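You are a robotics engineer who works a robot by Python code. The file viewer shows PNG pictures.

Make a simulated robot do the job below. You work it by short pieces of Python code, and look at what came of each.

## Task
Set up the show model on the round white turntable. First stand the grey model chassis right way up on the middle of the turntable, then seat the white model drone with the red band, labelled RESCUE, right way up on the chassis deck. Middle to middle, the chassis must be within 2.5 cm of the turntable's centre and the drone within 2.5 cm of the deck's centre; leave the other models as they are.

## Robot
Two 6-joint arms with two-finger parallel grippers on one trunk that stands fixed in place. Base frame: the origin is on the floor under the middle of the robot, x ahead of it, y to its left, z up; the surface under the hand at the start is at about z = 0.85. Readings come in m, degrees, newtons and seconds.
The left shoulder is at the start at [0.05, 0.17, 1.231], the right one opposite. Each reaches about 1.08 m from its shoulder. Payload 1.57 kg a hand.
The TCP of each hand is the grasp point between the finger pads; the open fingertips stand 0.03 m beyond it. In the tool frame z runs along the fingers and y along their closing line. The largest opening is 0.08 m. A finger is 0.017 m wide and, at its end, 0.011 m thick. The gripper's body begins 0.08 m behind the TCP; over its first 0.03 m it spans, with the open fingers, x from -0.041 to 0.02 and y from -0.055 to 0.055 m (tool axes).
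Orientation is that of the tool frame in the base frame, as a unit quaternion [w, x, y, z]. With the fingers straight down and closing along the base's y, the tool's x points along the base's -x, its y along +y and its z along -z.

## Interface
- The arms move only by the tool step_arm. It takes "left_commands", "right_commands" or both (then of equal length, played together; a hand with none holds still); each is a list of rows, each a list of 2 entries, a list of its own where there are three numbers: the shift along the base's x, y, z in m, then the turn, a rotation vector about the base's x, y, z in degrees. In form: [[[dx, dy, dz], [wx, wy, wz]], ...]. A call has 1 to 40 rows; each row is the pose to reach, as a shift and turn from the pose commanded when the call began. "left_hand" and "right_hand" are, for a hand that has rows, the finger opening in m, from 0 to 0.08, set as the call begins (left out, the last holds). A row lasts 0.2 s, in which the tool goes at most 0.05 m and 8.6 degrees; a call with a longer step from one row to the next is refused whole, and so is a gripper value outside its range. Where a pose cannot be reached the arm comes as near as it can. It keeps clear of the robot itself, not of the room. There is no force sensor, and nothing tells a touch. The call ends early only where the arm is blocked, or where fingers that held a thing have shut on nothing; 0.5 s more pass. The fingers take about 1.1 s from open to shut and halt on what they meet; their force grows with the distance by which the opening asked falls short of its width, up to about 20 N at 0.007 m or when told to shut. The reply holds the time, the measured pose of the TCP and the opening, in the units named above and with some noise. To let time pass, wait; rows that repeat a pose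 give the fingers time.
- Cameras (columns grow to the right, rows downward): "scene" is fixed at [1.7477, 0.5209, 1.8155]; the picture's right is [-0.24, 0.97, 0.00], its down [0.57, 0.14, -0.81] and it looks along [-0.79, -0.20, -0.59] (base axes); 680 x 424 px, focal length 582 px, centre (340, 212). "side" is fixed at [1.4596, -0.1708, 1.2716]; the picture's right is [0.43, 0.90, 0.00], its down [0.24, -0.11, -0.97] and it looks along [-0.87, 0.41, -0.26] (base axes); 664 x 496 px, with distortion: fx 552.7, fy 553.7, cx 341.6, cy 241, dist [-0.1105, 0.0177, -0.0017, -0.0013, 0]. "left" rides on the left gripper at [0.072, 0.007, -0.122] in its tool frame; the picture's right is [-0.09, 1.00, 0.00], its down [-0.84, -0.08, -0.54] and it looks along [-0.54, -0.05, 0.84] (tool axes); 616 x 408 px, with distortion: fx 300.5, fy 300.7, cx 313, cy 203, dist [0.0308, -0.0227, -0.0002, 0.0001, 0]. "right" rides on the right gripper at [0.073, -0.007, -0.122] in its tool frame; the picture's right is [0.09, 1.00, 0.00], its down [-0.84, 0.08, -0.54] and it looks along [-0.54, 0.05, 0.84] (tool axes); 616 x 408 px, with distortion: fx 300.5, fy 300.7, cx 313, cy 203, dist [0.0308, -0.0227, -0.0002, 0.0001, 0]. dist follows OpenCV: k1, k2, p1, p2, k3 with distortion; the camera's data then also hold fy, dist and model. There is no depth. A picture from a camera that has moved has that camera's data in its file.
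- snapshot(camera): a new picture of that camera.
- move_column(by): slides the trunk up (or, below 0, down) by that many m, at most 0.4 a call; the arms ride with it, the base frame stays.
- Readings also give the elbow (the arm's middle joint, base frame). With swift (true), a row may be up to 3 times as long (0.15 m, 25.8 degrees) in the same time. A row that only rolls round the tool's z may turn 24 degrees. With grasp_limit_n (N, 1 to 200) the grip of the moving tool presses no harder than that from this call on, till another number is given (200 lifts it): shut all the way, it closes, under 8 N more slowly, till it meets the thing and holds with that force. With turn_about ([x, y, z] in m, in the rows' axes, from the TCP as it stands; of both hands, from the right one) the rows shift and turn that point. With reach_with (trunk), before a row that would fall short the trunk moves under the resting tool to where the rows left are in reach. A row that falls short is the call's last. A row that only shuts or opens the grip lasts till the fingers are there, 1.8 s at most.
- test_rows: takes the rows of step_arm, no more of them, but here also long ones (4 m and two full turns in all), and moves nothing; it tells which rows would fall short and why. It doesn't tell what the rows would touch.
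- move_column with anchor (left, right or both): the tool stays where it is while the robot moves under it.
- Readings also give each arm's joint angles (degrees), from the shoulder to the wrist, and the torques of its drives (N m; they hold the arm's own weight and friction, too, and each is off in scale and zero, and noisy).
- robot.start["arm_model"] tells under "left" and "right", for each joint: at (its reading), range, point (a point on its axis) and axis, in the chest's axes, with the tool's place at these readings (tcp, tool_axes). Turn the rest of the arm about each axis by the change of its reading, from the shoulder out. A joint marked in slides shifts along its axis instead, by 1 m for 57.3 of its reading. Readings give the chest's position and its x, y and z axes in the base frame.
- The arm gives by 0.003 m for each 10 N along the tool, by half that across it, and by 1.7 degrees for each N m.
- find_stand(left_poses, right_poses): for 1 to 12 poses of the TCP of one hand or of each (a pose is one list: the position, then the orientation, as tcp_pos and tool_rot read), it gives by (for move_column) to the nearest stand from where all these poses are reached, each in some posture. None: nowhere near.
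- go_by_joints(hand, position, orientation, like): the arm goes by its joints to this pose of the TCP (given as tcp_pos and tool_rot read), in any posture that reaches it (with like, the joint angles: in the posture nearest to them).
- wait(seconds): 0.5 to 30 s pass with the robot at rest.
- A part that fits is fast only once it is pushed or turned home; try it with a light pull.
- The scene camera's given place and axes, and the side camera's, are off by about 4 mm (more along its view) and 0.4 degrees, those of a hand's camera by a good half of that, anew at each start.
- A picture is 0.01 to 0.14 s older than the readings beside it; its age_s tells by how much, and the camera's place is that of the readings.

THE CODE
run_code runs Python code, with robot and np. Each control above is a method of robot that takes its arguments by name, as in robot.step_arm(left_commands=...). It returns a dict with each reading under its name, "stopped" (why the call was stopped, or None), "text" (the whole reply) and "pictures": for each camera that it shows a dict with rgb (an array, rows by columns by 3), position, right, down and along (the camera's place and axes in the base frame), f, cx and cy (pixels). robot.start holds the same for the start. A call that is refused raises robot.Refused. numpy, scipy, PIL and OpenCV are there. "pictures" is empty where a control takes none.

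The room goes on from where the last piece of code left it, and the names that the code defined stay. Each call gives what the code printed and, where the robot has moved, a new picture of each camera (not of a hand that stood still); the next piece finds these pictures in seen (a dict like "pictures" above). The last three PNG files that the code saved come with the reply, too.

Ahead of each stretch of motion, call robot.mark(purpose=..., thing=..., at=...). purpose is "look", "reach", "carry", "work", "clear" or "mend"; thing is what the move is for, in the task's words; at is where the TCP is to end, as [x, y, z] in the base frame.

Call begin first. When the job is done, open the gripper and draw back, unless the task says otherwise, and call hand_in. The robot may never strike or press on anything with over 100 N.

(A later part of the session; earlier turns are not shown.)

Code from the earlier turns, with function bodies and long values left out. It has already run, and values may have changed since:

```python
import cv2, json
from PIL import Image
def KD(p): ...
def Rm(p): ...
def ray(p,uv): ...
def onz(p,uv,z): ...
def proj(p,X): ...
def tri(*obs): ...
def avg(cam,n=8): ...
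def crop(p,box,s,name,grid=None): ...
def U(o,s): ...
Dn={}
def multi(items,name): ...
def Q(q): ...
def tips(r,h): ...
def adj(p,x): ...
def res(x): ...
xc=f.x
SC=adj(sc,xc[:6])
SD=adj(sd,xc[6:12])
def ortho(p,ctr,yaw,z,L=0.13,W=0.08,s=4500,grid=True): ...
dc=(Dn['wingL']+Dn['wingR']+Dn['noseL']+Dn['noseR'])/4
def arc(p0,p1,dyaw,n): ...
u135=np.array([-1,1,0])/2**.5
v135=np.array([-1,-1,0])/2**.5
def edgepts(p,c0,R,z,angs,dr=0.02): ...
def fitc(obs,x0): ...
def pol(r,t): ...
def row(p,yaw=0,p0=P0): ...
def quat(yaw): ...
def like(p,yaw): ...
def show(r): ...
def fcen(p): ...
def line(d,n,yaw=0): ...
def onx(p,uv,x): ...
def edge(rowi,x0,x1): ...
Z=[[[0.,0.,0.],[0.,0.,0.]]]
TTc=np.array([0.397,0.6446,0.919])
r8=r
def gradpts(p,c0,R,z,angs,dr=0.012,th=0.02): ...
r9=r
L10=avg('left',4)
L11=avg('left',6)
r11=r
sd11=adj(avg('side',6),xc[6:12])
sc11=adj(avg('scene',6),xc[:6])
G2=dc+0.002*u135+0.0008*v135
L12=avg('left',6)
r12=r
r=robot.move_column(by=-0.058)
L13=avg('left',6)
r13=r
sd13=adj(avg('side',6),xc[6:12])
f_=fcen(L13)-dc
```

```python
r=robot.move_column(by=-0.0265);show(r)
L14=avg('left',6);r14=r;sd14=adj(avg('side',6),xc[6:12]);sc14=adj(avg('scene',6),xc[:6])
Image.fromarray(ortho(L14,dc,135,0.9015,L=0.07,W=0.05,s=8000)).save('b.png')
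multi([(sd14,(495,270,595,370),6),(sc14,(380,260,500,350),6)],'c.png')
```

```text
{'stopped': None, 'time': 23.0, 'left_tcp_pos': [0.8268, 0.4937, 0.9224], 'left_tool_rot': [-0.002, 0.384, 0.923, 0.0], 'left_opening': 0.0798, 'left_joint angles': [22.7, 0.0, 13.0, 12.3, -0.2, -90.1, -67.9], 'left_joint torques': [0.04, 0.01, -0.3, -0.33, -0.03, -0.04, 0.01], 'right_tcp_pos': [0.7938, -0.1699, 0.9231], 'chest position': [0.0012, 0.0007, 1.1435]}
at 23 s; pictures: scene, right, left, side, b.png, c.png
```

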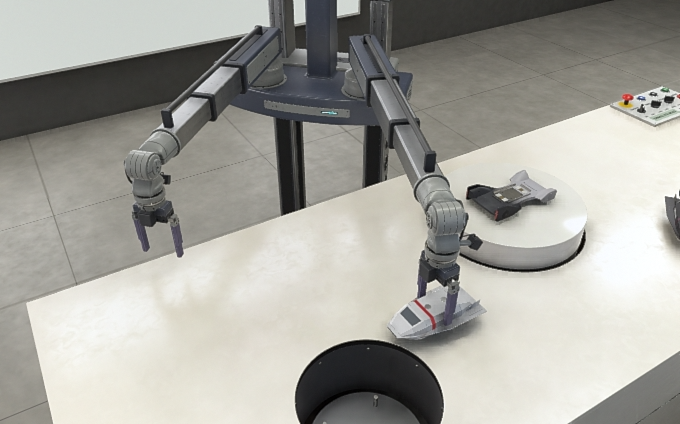

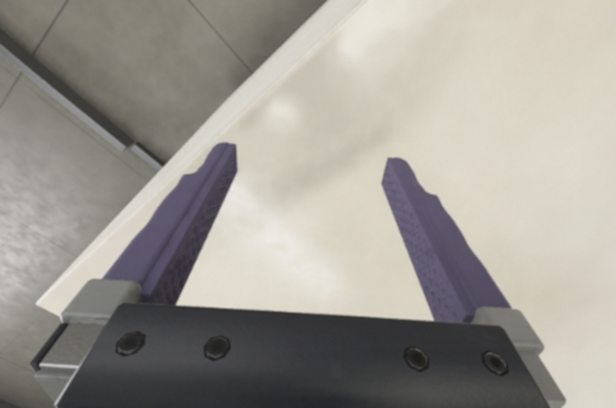

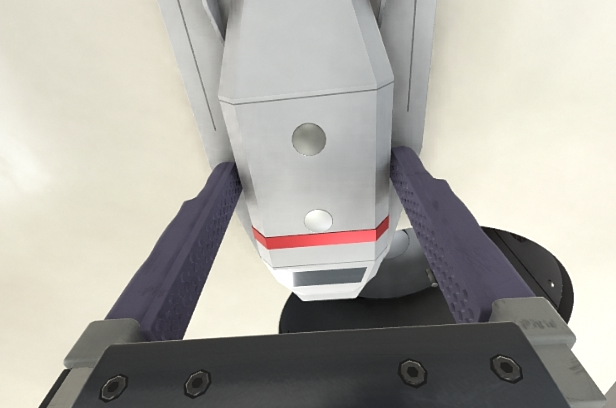

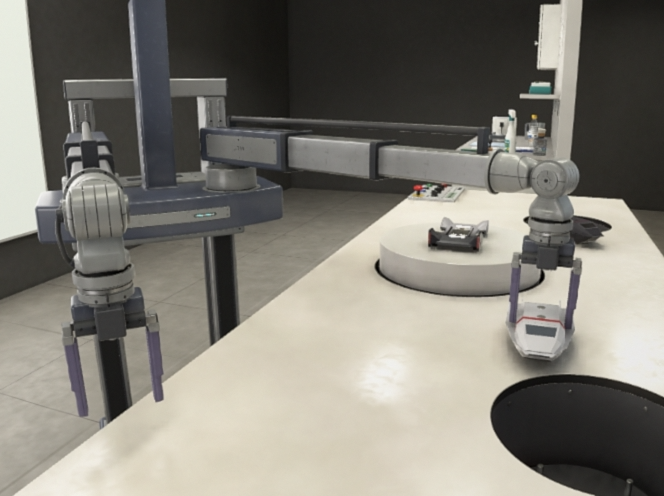

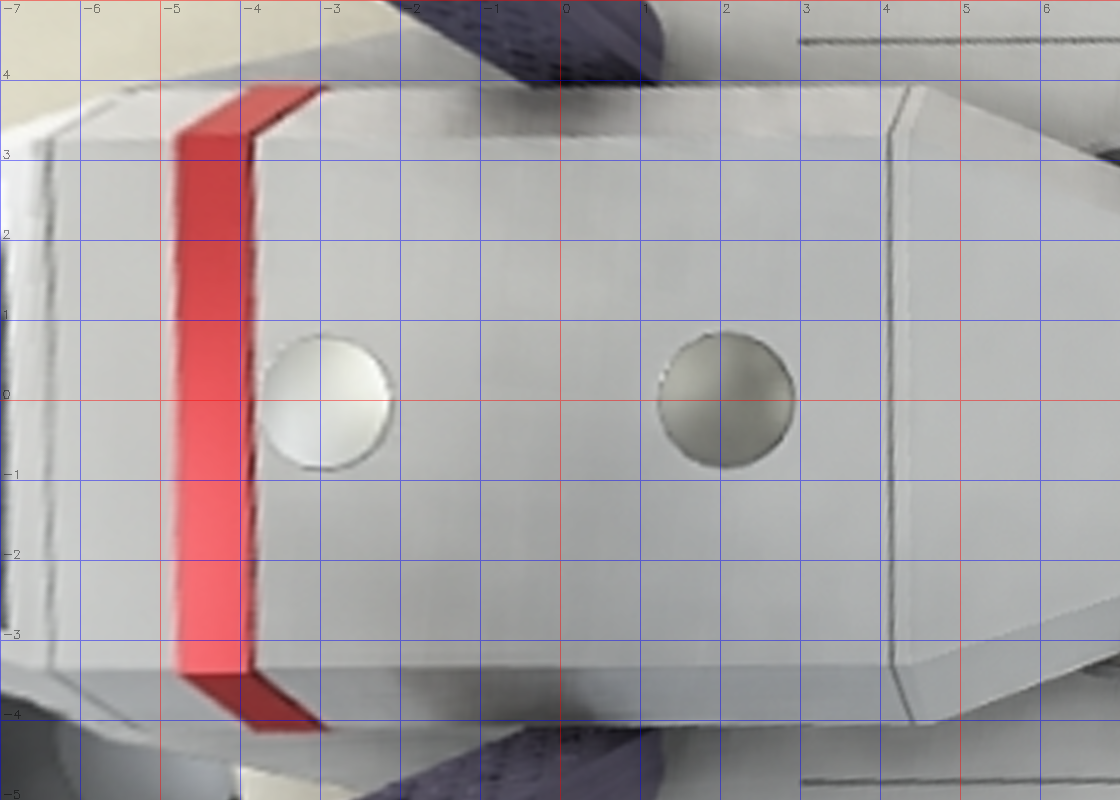

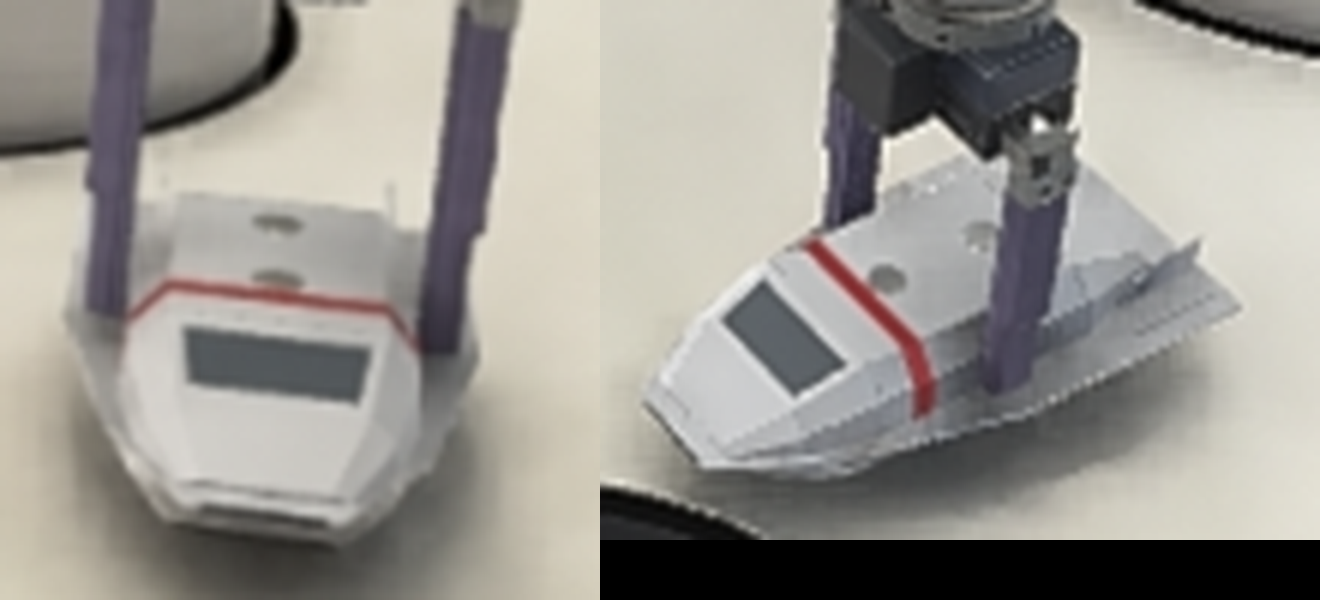

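```python
r=robot.step_arm(left_commands=Z,left_hand=0.06);show(r)
L15=avg('left',4);r15=r
if r['left_opening']>0.073:
    robot.mark(purpose='carry',thing='white model drone with the red band',at=[0.397,0.645,1.012])
    r=robot.move_column(by=0.133);show(r)
L16=avg('left',6);r16=r;sd16=adj(avg('side',8),xc[6:12]);sc16=adj(avg('scene',8),xc[:6])
multi([(sd16,(500,200,600,300),7),(sc16,(385,225,510,325),6)],'c.png')
Image.fromarray(np.hstack([L15['rgb'],L16['rgb']])).save('a.png')
```

```text
{'stopped': None, 'time': 24.2, 'left_tcp_pos': [0.8269, 0.494, 0.9223], 'left_tool_rot': [-0.002, 0.384, 0.923, -0.001], 'left_opening': 0.0778, 'left_joint angles': [22.7, 0.0, 13.0, 12.3, -0.2, -90.2, -67.9], 'left_joint torques': [-0.12, 0.0, -0.3, -0.33, 0.0, -0.08, 0.01], 'right_tcp_pos': [0.7939, -0.1699, 0.923], 'chest position': [0.0012, 0.0007, 1.1434]}
{'stopped': None, 'time': 26.3, 'left_tcp_pos': [0.8251, 0.4946, 1.0559], 'left_tool_rot': [-0.002, 0.384, 0.923, -0.001], 'left_opening': 0.0778, 'left_joint angles': [22.7, 0.0, 13.0, 12.3, -0.1, -90.2, -67.9], 'left_joint torques': [0.13, 0.0, 0.11, -0.09, -0.01, -0.05, 0.01], 'right_tcp_pos': [0.7955, -0.1687, 1.0561], 'chest position': [0.0009, 0.001, 1.2771]}
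at 26 s; pictures: scene, right, left, side, c.png, a.png
```

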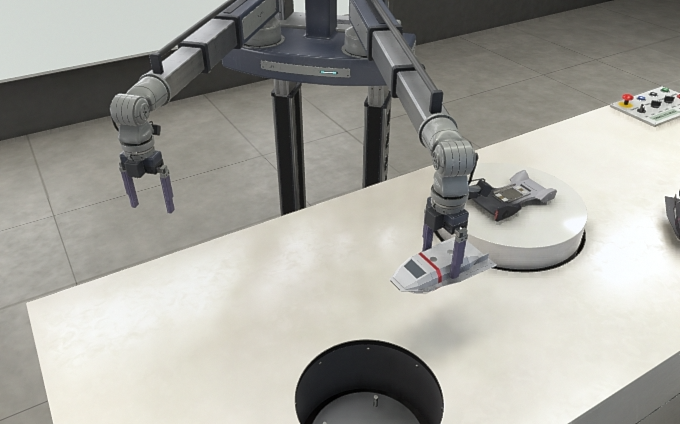

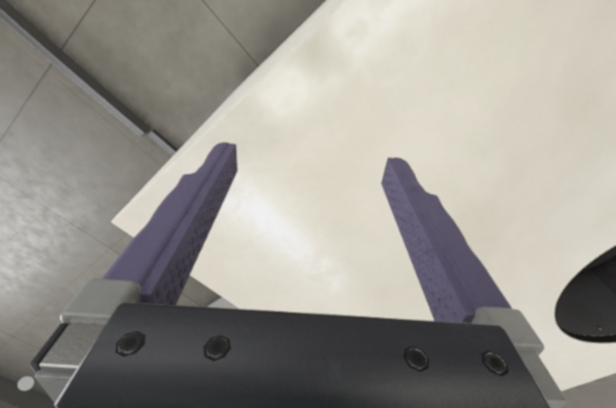

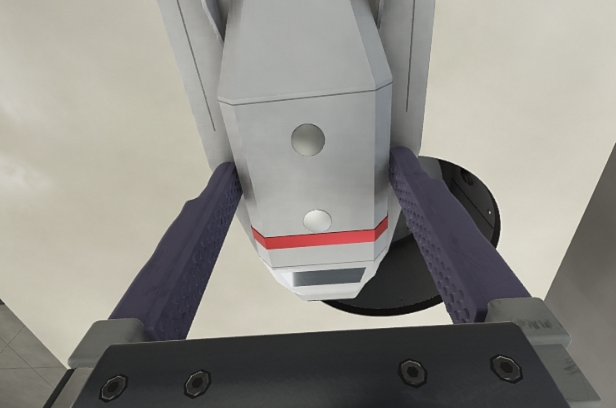

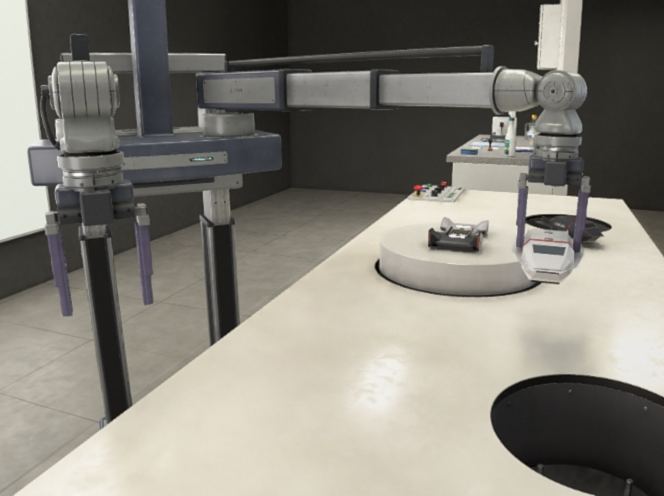

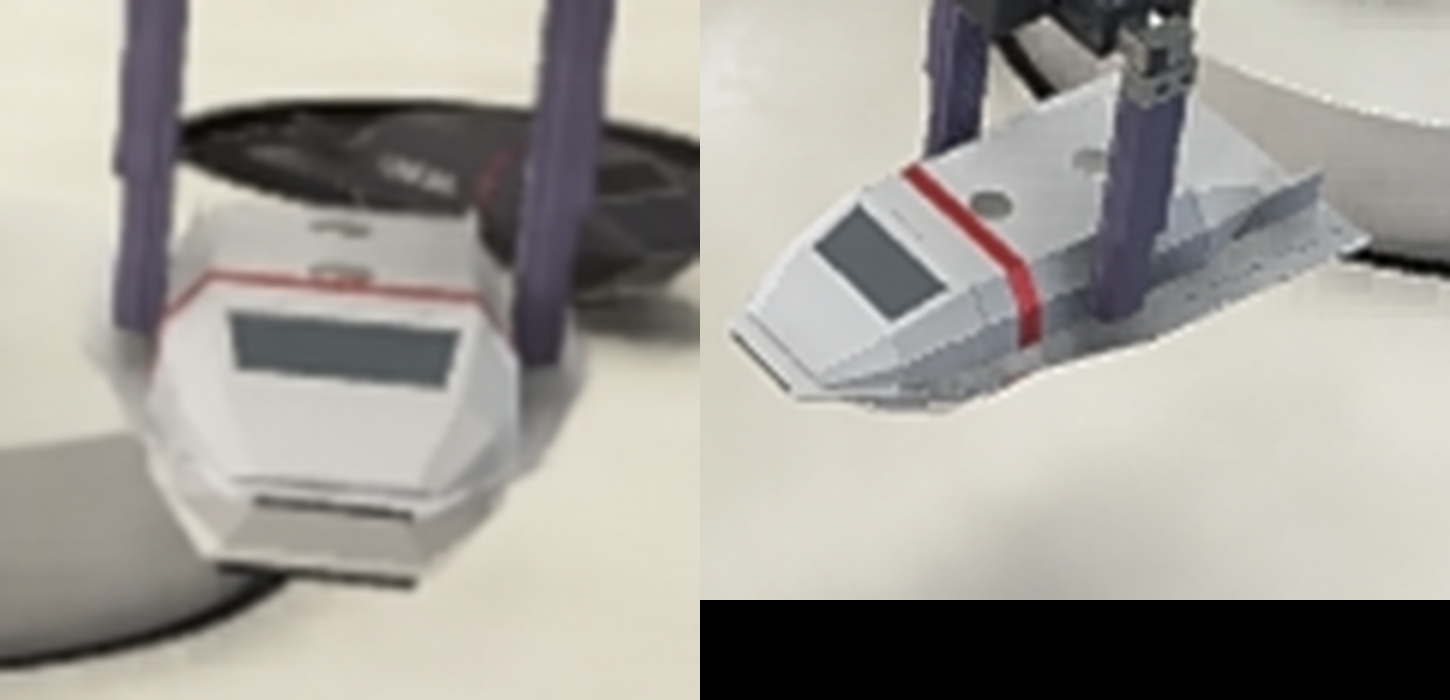

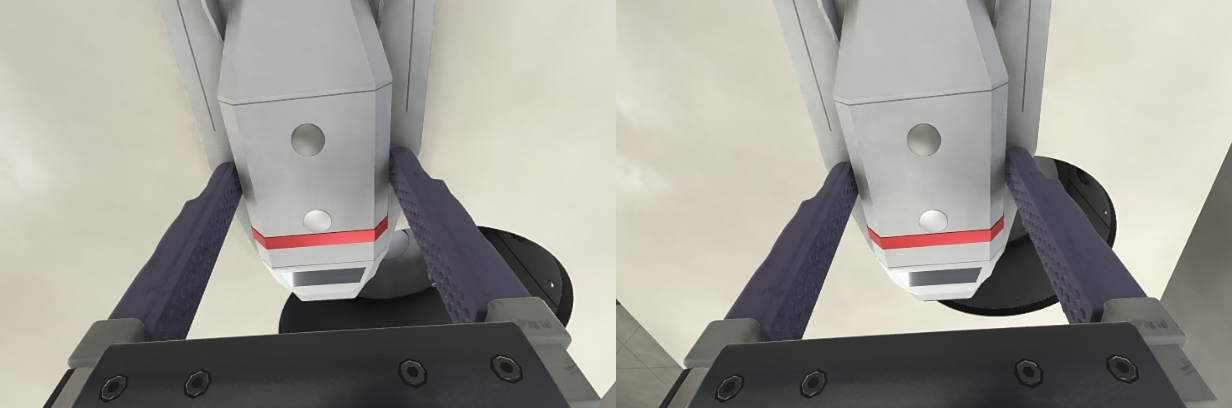

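```python
k=U((500,200),7)
def uvz(X,c): return np.array([(X-c)@u135,(X-c)@v135,X[2]])
for z in (0.9815,0.983):
    print([uvz(onz(sd16,k(*q),z),dc) for q in[(217,573),(415,589)]])
k2=U((385,225),6)
for n,p,q in[('holeF',(340,273),(291,206)),('winTL',(228,310),(160,203)),('winTR',(462,328),(247,288)),('winBL',(238,370),(113,247)),('winBR',(445,388),(195,321))]:
    X,e_=tri((sd16,k(*p)),(sc16,k2(*q)));print(n,uvz(X,dc),e_,uvz(Dn[n],dc))
tc=np.mean([x['left_tcp_pos'] for x in(r12,r13,r14,r15,r16)],0);print(uvz(tc,dc))
print(uvz(np.mean([x['left_tcp_pos'] for x in(r8,r9,r11)],0),TTc))
# drone in the hand camera, relative to the finger centre
zt=L16['position'][2]-0.1295
Image.fromarray(ortho(L16,fcen(L16),134.9,zt,L=0.08,W=0.05,s=8000)).save('a.png')
print(uvz(fcen(L10),TTc),uvz(fcen(L11),TTc))
g0=np.clip((sd11['rgb']/255.)**0.5*300-40,0,255).astype(np.uint8)
crop(g0,(520,205,620,260),13,'b.png')
```

```text
[array([-0.0433,  0.0225,  0.9815]), array([-0.0407, -0.021 ,  0.9815])]
[array([-0.0478,  0.0225,  0.983 ]), array([-0.0452, -0.0207,  0.983 ])]
holeF [-0.015   0.0011  1.0462] [0.0004, 0.0004] [-0.0149 -0.0001  0.9137]
winTL [-0.0511  0.0254  1.045 ] [0.0001, 0.0001] [-0.0514  0.0244  0.9113]
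winTR [-0.0527 -0.0241  1.0459] [0.0001, 0.0001] [-0.0516 -0.0245  0.9119]
winBL [-0.0721  0.0222  1.0374] [0.0001, 0.0001] [-0.0722  0.0214  0.9045]
winBR [-0.0703 -0.0209  1.0371] [0.0001, 0.0001] [-0.0711 -0.0219  0.9035]
[0.0028 0.0009 0.9709]
[ 0.0134 -0.0006  0.9899]
[0.0107 0.0004 0.9404] [0.0106 0.0005 0.9767]
at 26 s; pictures: a.png, b.png
```

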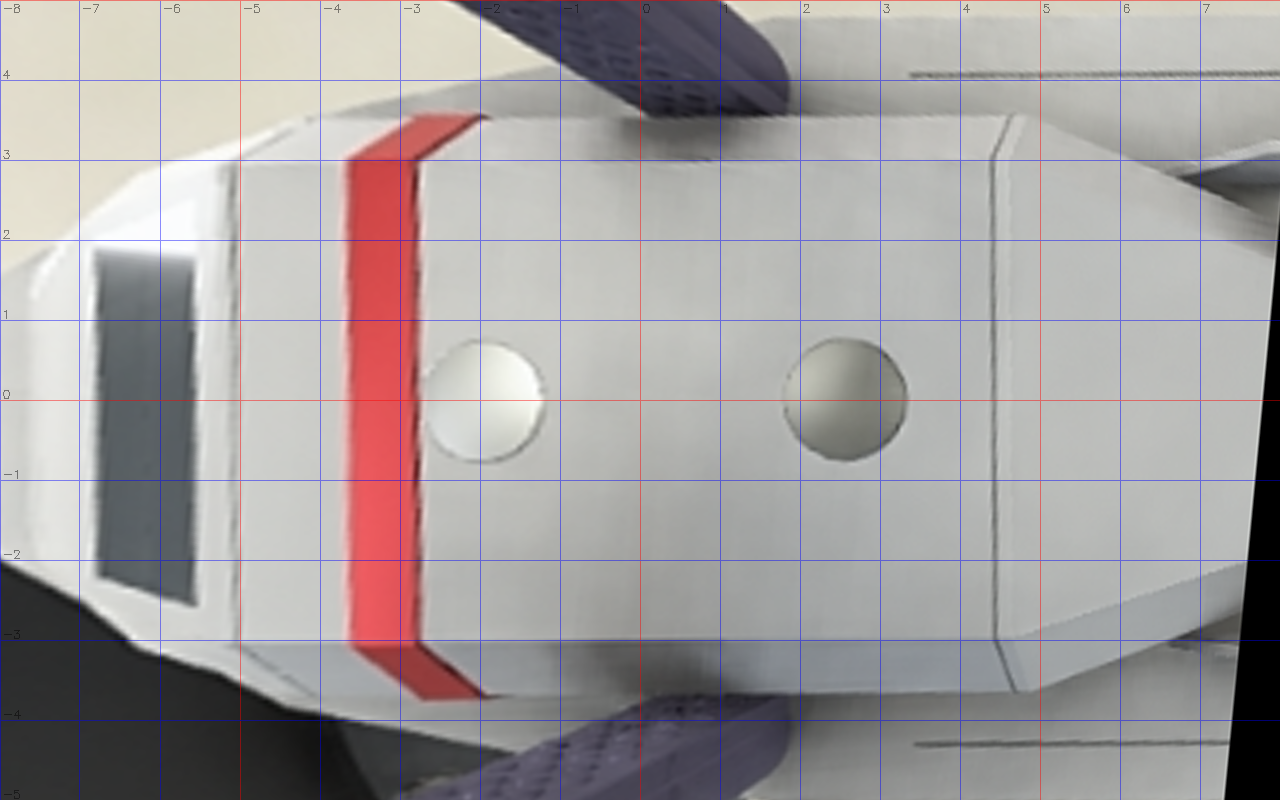

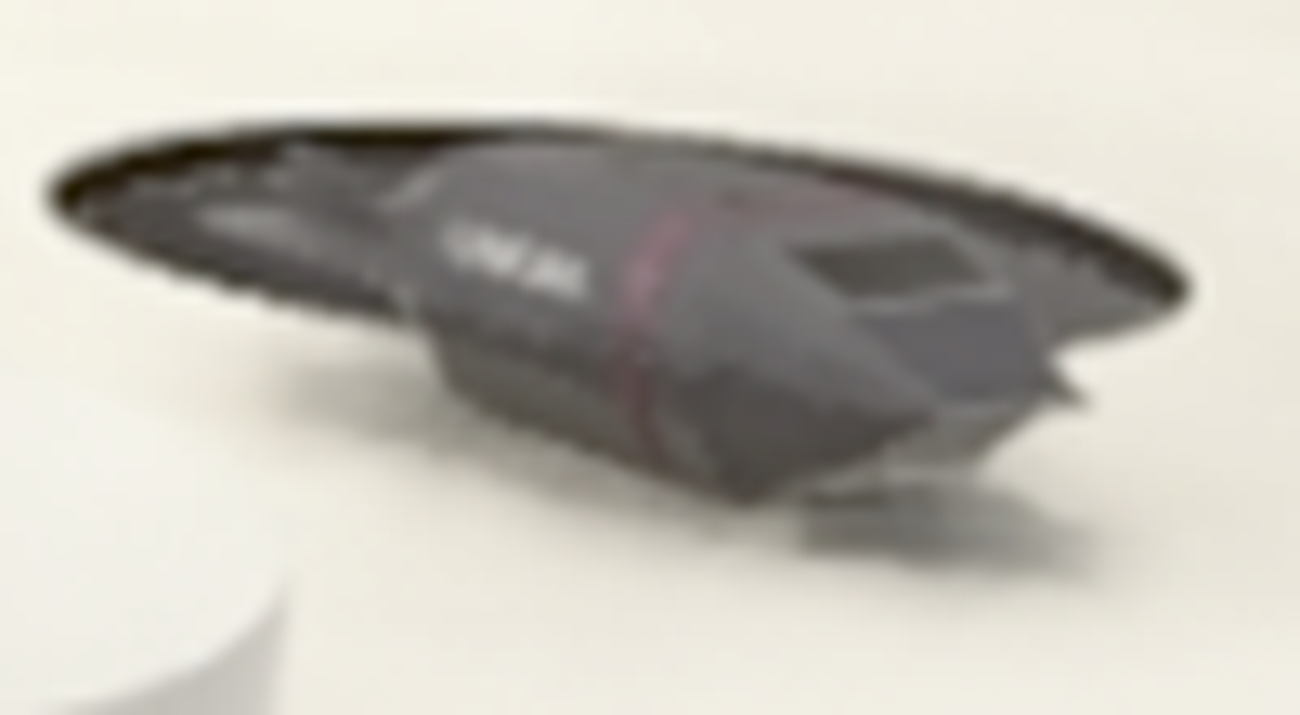

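```python
E=TTc+0.0036*u135
robot.mark(purpose='carry',thing='white model drone with the red band',at=[float(E[0]),float(E[1]),1.013])
r=robot.go_by_joints(hand='left',position=[float(E[0]),float(E[1]),float(r16['chest position'][2]-0.2202)],orientation=quat(-45),like=like(E,-45));show(r)
L17=avg('left',6);r17=r;sd17=adj(avg('side',8),xc[6:12]);sc17=adj(avg('scene',8),xc[:6])
print(uvz(fcen(L17),TTc),uvz(np.array(r['left_tcp_pos']),TTc))
multi([(sd17,(420,180,500,265),8),(sc17,(460,135,570,235),7)],'c.png')
Image.fromarray(np.vstack([ortho(sc11,TTc,135,0.9395),ortho(sc17,TTc,135,0.9395)])).save('a.png')
```

```text
{'stopped': None, 'time': 28.4, 'left_tcp_pos': [0.3936, 0.6482, 1.056], 'left_tool_rot': [-0.002, 0.385, 0.923, -0.001], 'left_opening': 0.0778, 'left_joint angles': [54.3, 0.0, 5.7, 5.1, -0.2, -90.1, -99.5], 'left_joint torques': [-0.18, 0.01, 0.46, 0.36, -0.11, -0.08, 0.04], 'right_tcp_pos': [0.7943, -0.1694, 1.0558], 'chest position': [0.0011, -0.0002, 1.2759]}
[0.0027 0.0006 1.0256] [ 0.0049 -0.0001  1.056 ]
at 28 s; pictures: scene, left, side, c.png, a.png
```

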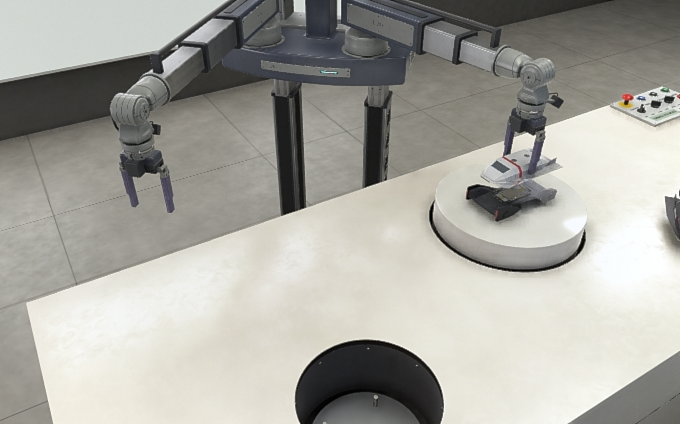

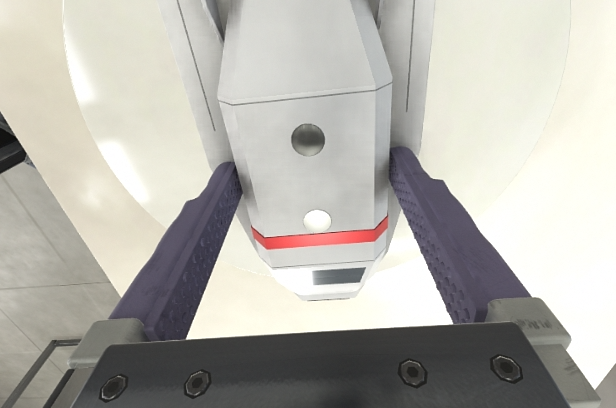

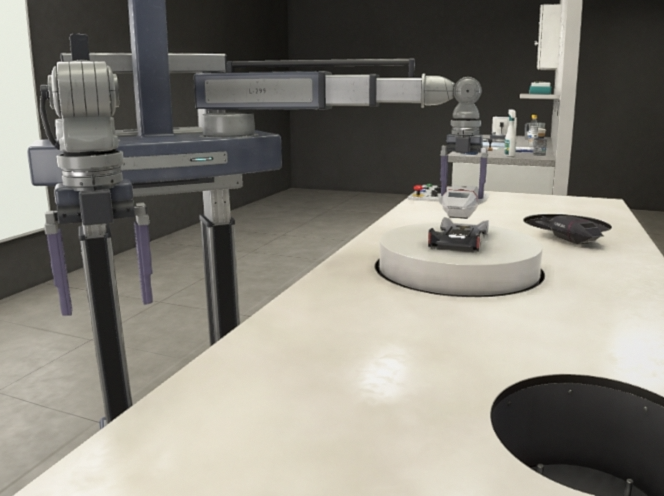

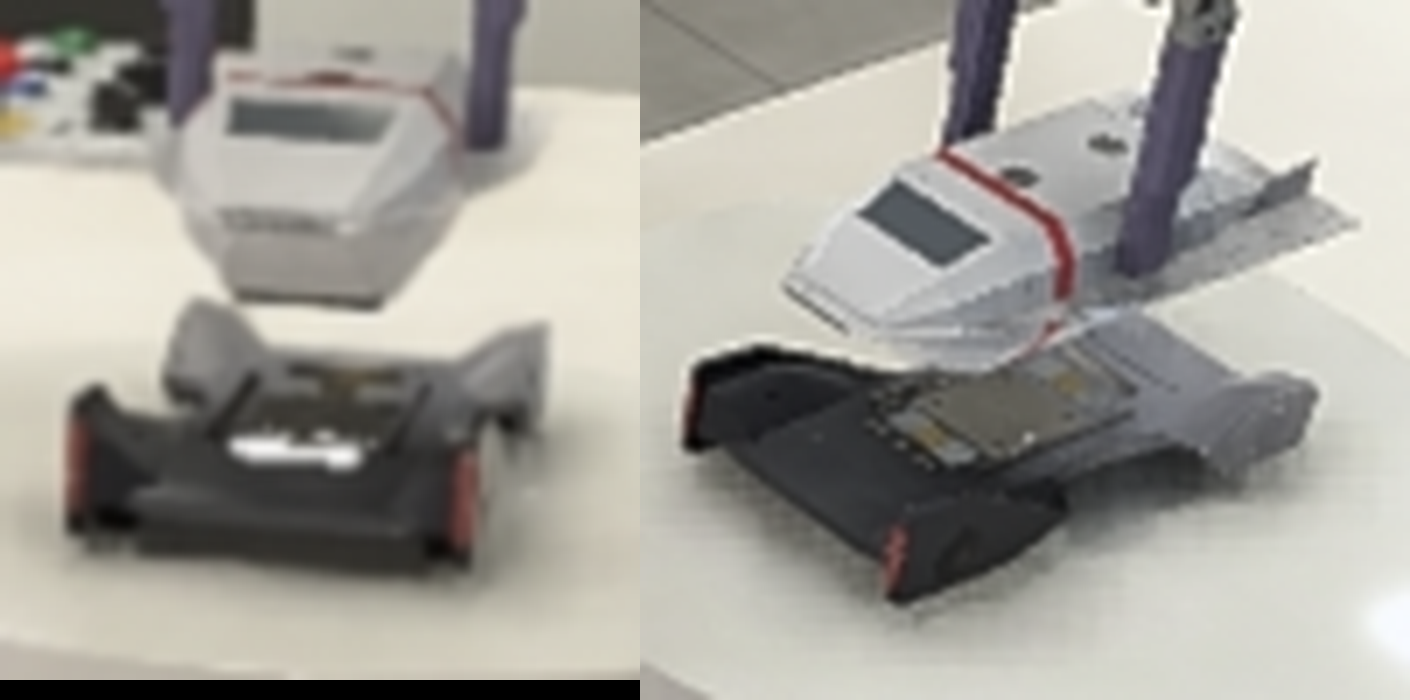

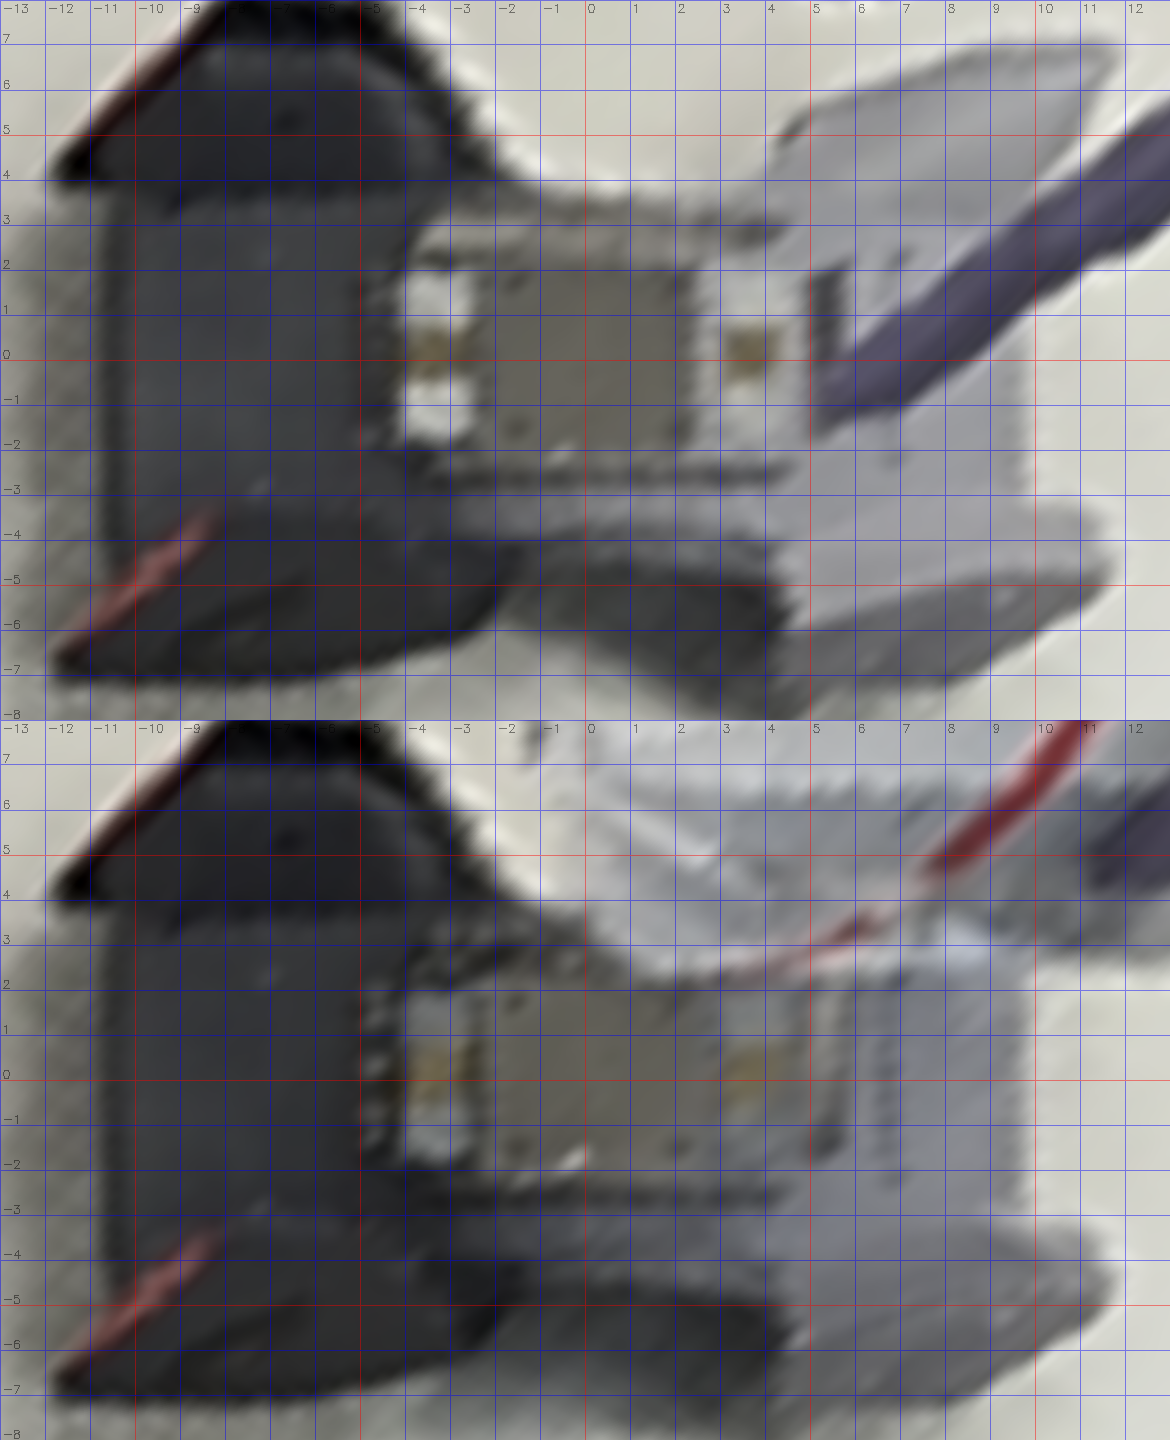

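```python
r=robot.move_column(by=-0.043);show(r)
L18=avg('left',6);r18=r;sd18=adj(avg('side',8),xc[6:12]);sc18=adj(avg('scene',8),xc[:6])
multi([(sd18,(420,180,500,265),8),(sc18,(460,135,570,235),7)],'c.png')
Image.fromarray(np.hstack([L17['rgb'],L18['rgb']])).save('a.png')
```

```text
{'stopped': None, 'time': 29.6, 'left_tcp_pos': [0.394, 0.6491, 1.0135], 'left_tool_rot': [-0.002, 0.384, 0.923, -0.001], 'left_opening': 0.0779, 'left_joint angles': [54.2, 0.0, 5.7, 5.1, -0.2, -90.1, -99.4], 'left_joint torques': [-0.39, 0.01, 0.12, -0.09, -0.03, -0.07, 0.02], 'right_tcp_pos': [0.7931, -0.1689, 1.0135], 'chest position': [0.0006, 0.0008, 1.2346]}
at 30 s; pictures: scene, right, left, side, c.png, a.png
```

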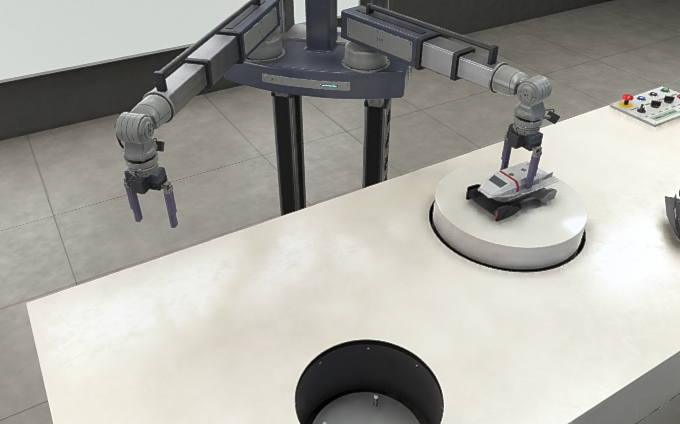

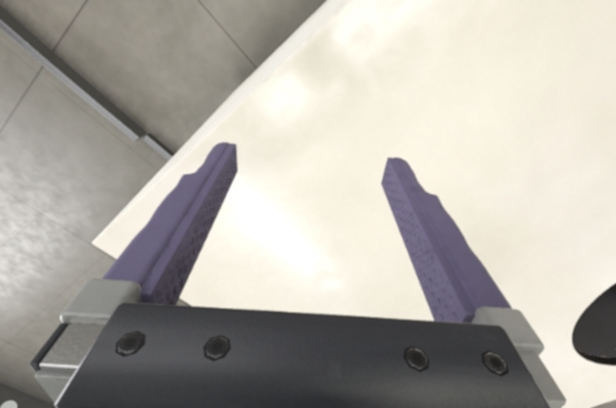

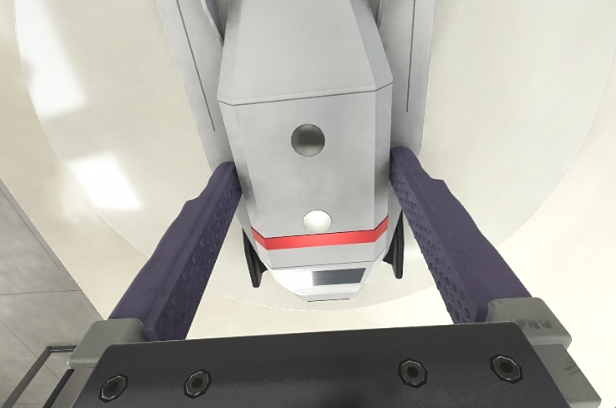

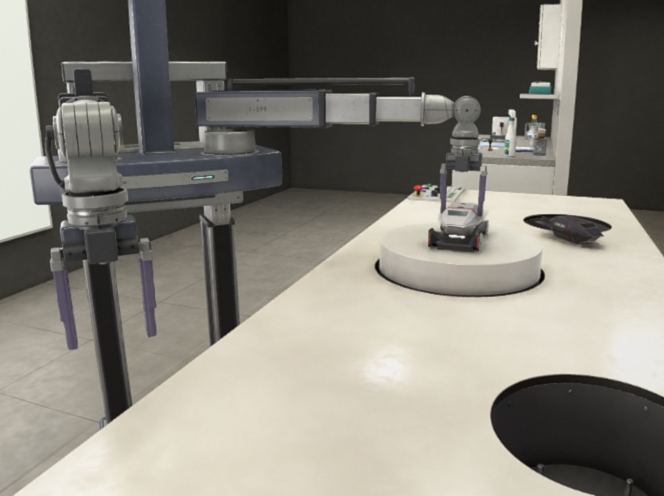

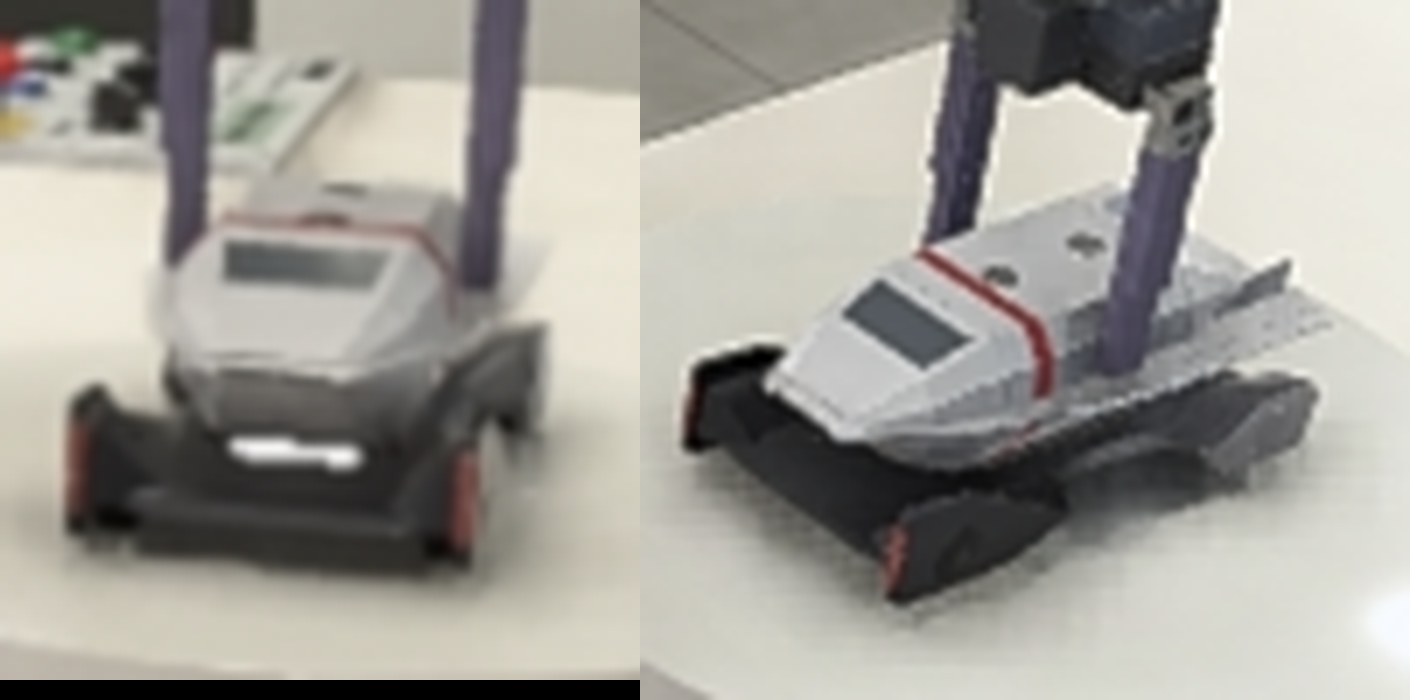

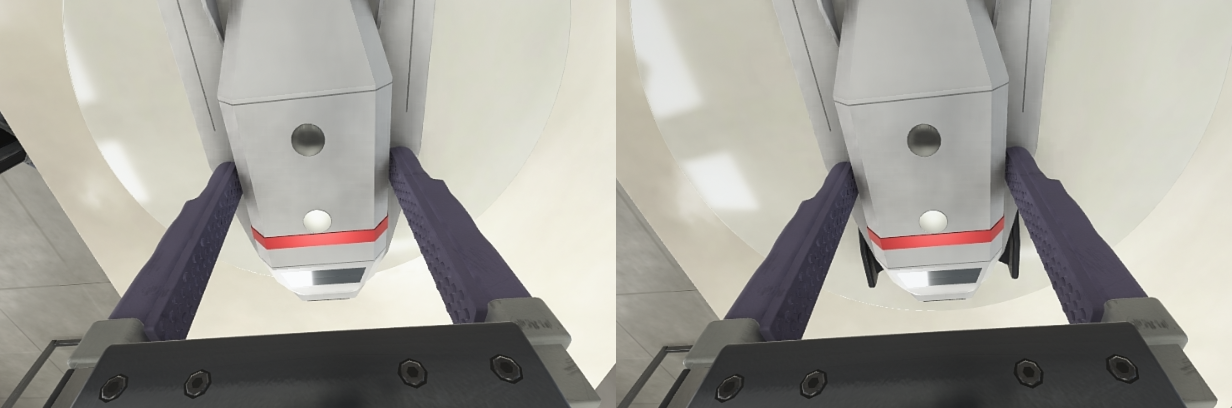

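```python
def shift(A,B,box):
    x0,y0,x1,y1=box
    a_=cv2.cvtColor(A['rgb'],cv2.COLOR_RGB2GRAY)[y0:y1,x0:x1].astype(np.float32);b_=cv2.cvtColor(B['rgb'],cv2.COLOR_RGB2GRAY)[y0:y1,x0:x1].astype(np.float32)
    _,M=cv2.findTransformECC(a_,b_,np.eye(2,3,dtype=np.float32),cv2.MOTION_TRANSLATION);return M[:,2]
BX=[(286,118,330,162),(255,205,385,255),(222,78,388,110)]
print([shift(L17,L18,b_) for b_ in BX])
robot.mark(purpose='clear',thing='white model drone with the red band',at=[0.394,0.648,1.115])
r=robot.step_arm(left_commands=Z,left_hand=0.08);show(r)
L19=avg('left',6);r19=r
print([shift(L18,L19,b_) for b_ in BX])
crop(L19,(170,60,460,310),4,'a.png')
```

```text
[array([0.0817, 0.3935], dtype=float32), array([0.3563, 0.4887], dtype=float32), array([0.9561, 0.1672], dtype=float32)]
{'stopped': None, 'time': 30.8, 'left_tcp_pos': [0.3949, 0.6464, 1.0128], 'left_tool_rot': [0.001, 0.384, 0.923, 0.002], 'left_opening': 0.0801, 'left_joint angles': [54.2, 0.0, 5.6, 5.0, 0.1, -89.8, -99.4], 'left_joint torques': [-0.34, 0.0, -0.12, -0.28, -0.06, 0.03, 0.06], 'right_tcp_pos': [0.793, -0.1692, 1.0132], 'chest position': [0.0005, 0.0005, 1.2342]}
[array([ 0.5349, -1.4579], dtype=float32), array([ 0.2689, -1.1498], dtype=float32), array([ 0.4913, -1.5666], dtype=float32)]
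at 31 s; pictures: scene, side, a.png
```

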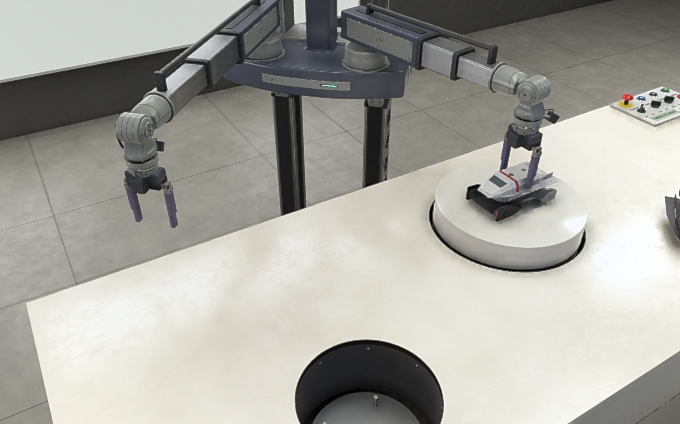

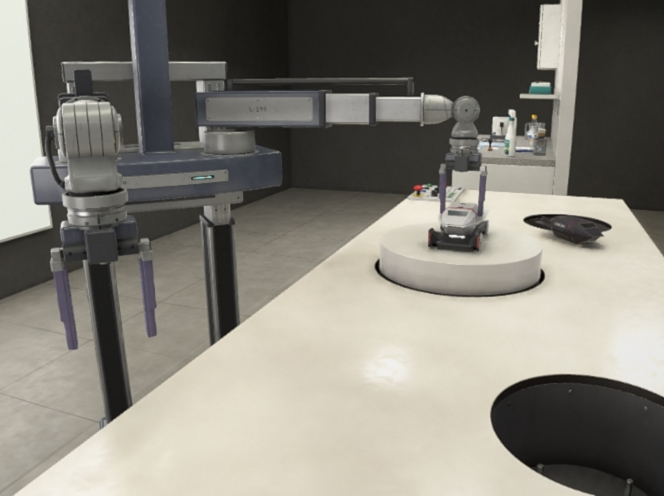

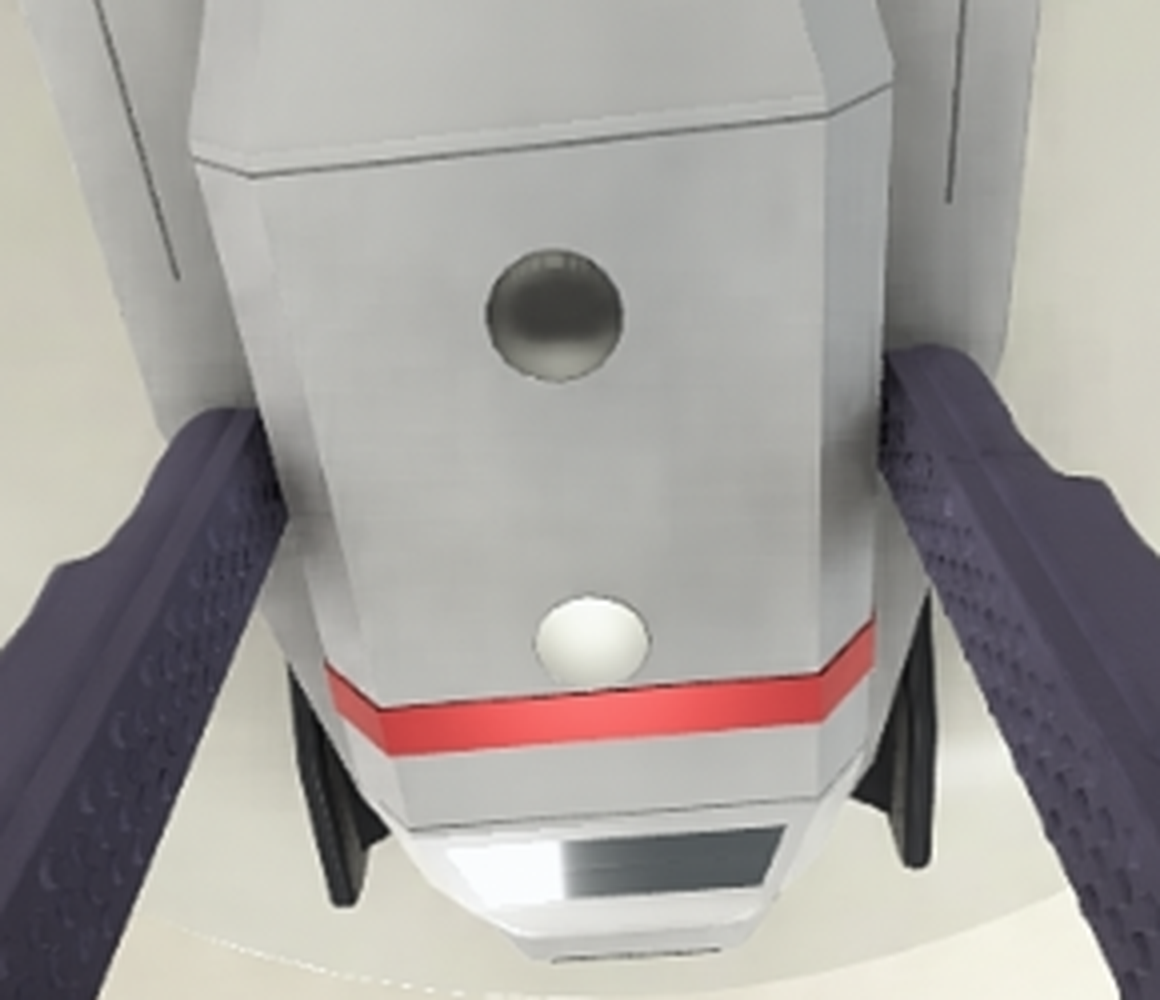

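```python
r=robot.move_column(by=0.11);show(r)
L20=avg('left',6);r20=r;sd20=adj(avg('side',8),xc[6:12]);sc20=adj(avg('scene',8),xc[:6])
multi([(sd20,(420,180,500,265),8),(sc20,(460,135,570,235),7)],'c.png')
Image.fromarray(np.vstack([ortho(L20,TTc,135,1.004),ortho(sc20,TTc,135,1.004)])).save('a.png')
Image.fromarray(np.vstack([np.abs(sc20['rgb'].astype(int)-SC['rgb']).clip(0,80).astype(np.uint8)[:,16:]*3,np.abs(sd20['rgb'].astype(int)-SD['rgb']).clip(0,80).astype(np.uint8)*3])).save('b.png')
print('chassis shift px',shift(sc11,sc20,(490,203,525,226)),shift(sd11,sd20,(424,238,484,254)))
```

```text
{'stopped': None, 'time': 32.6, 'left_tcp_pos': [0.3944, 0.6463, 1.1215], 'left_tool_rot': [0.001, 0.384, 0.923, 0.002], 'left_opening': 0.0801, 'left_joint angles': [54.2, 0.0, 5.6, 5.1, 0.1, -89.8, -99.4], 'left_joint torques': [-0.39, 0.0, -0.15, -0.42, -0.01, 0.01, 0.05], 'right_tcp_pos': [0.7932, -0.1696, 1.1235], 'chest position': [0.001, 0.0017, 1.3425]}
chassis shift px [ 0.2126 -0.1704] [ 0.0126 -0.1099]
at 33 s; pictures: scene, right, left, side, c.png, a.png, b.png
```

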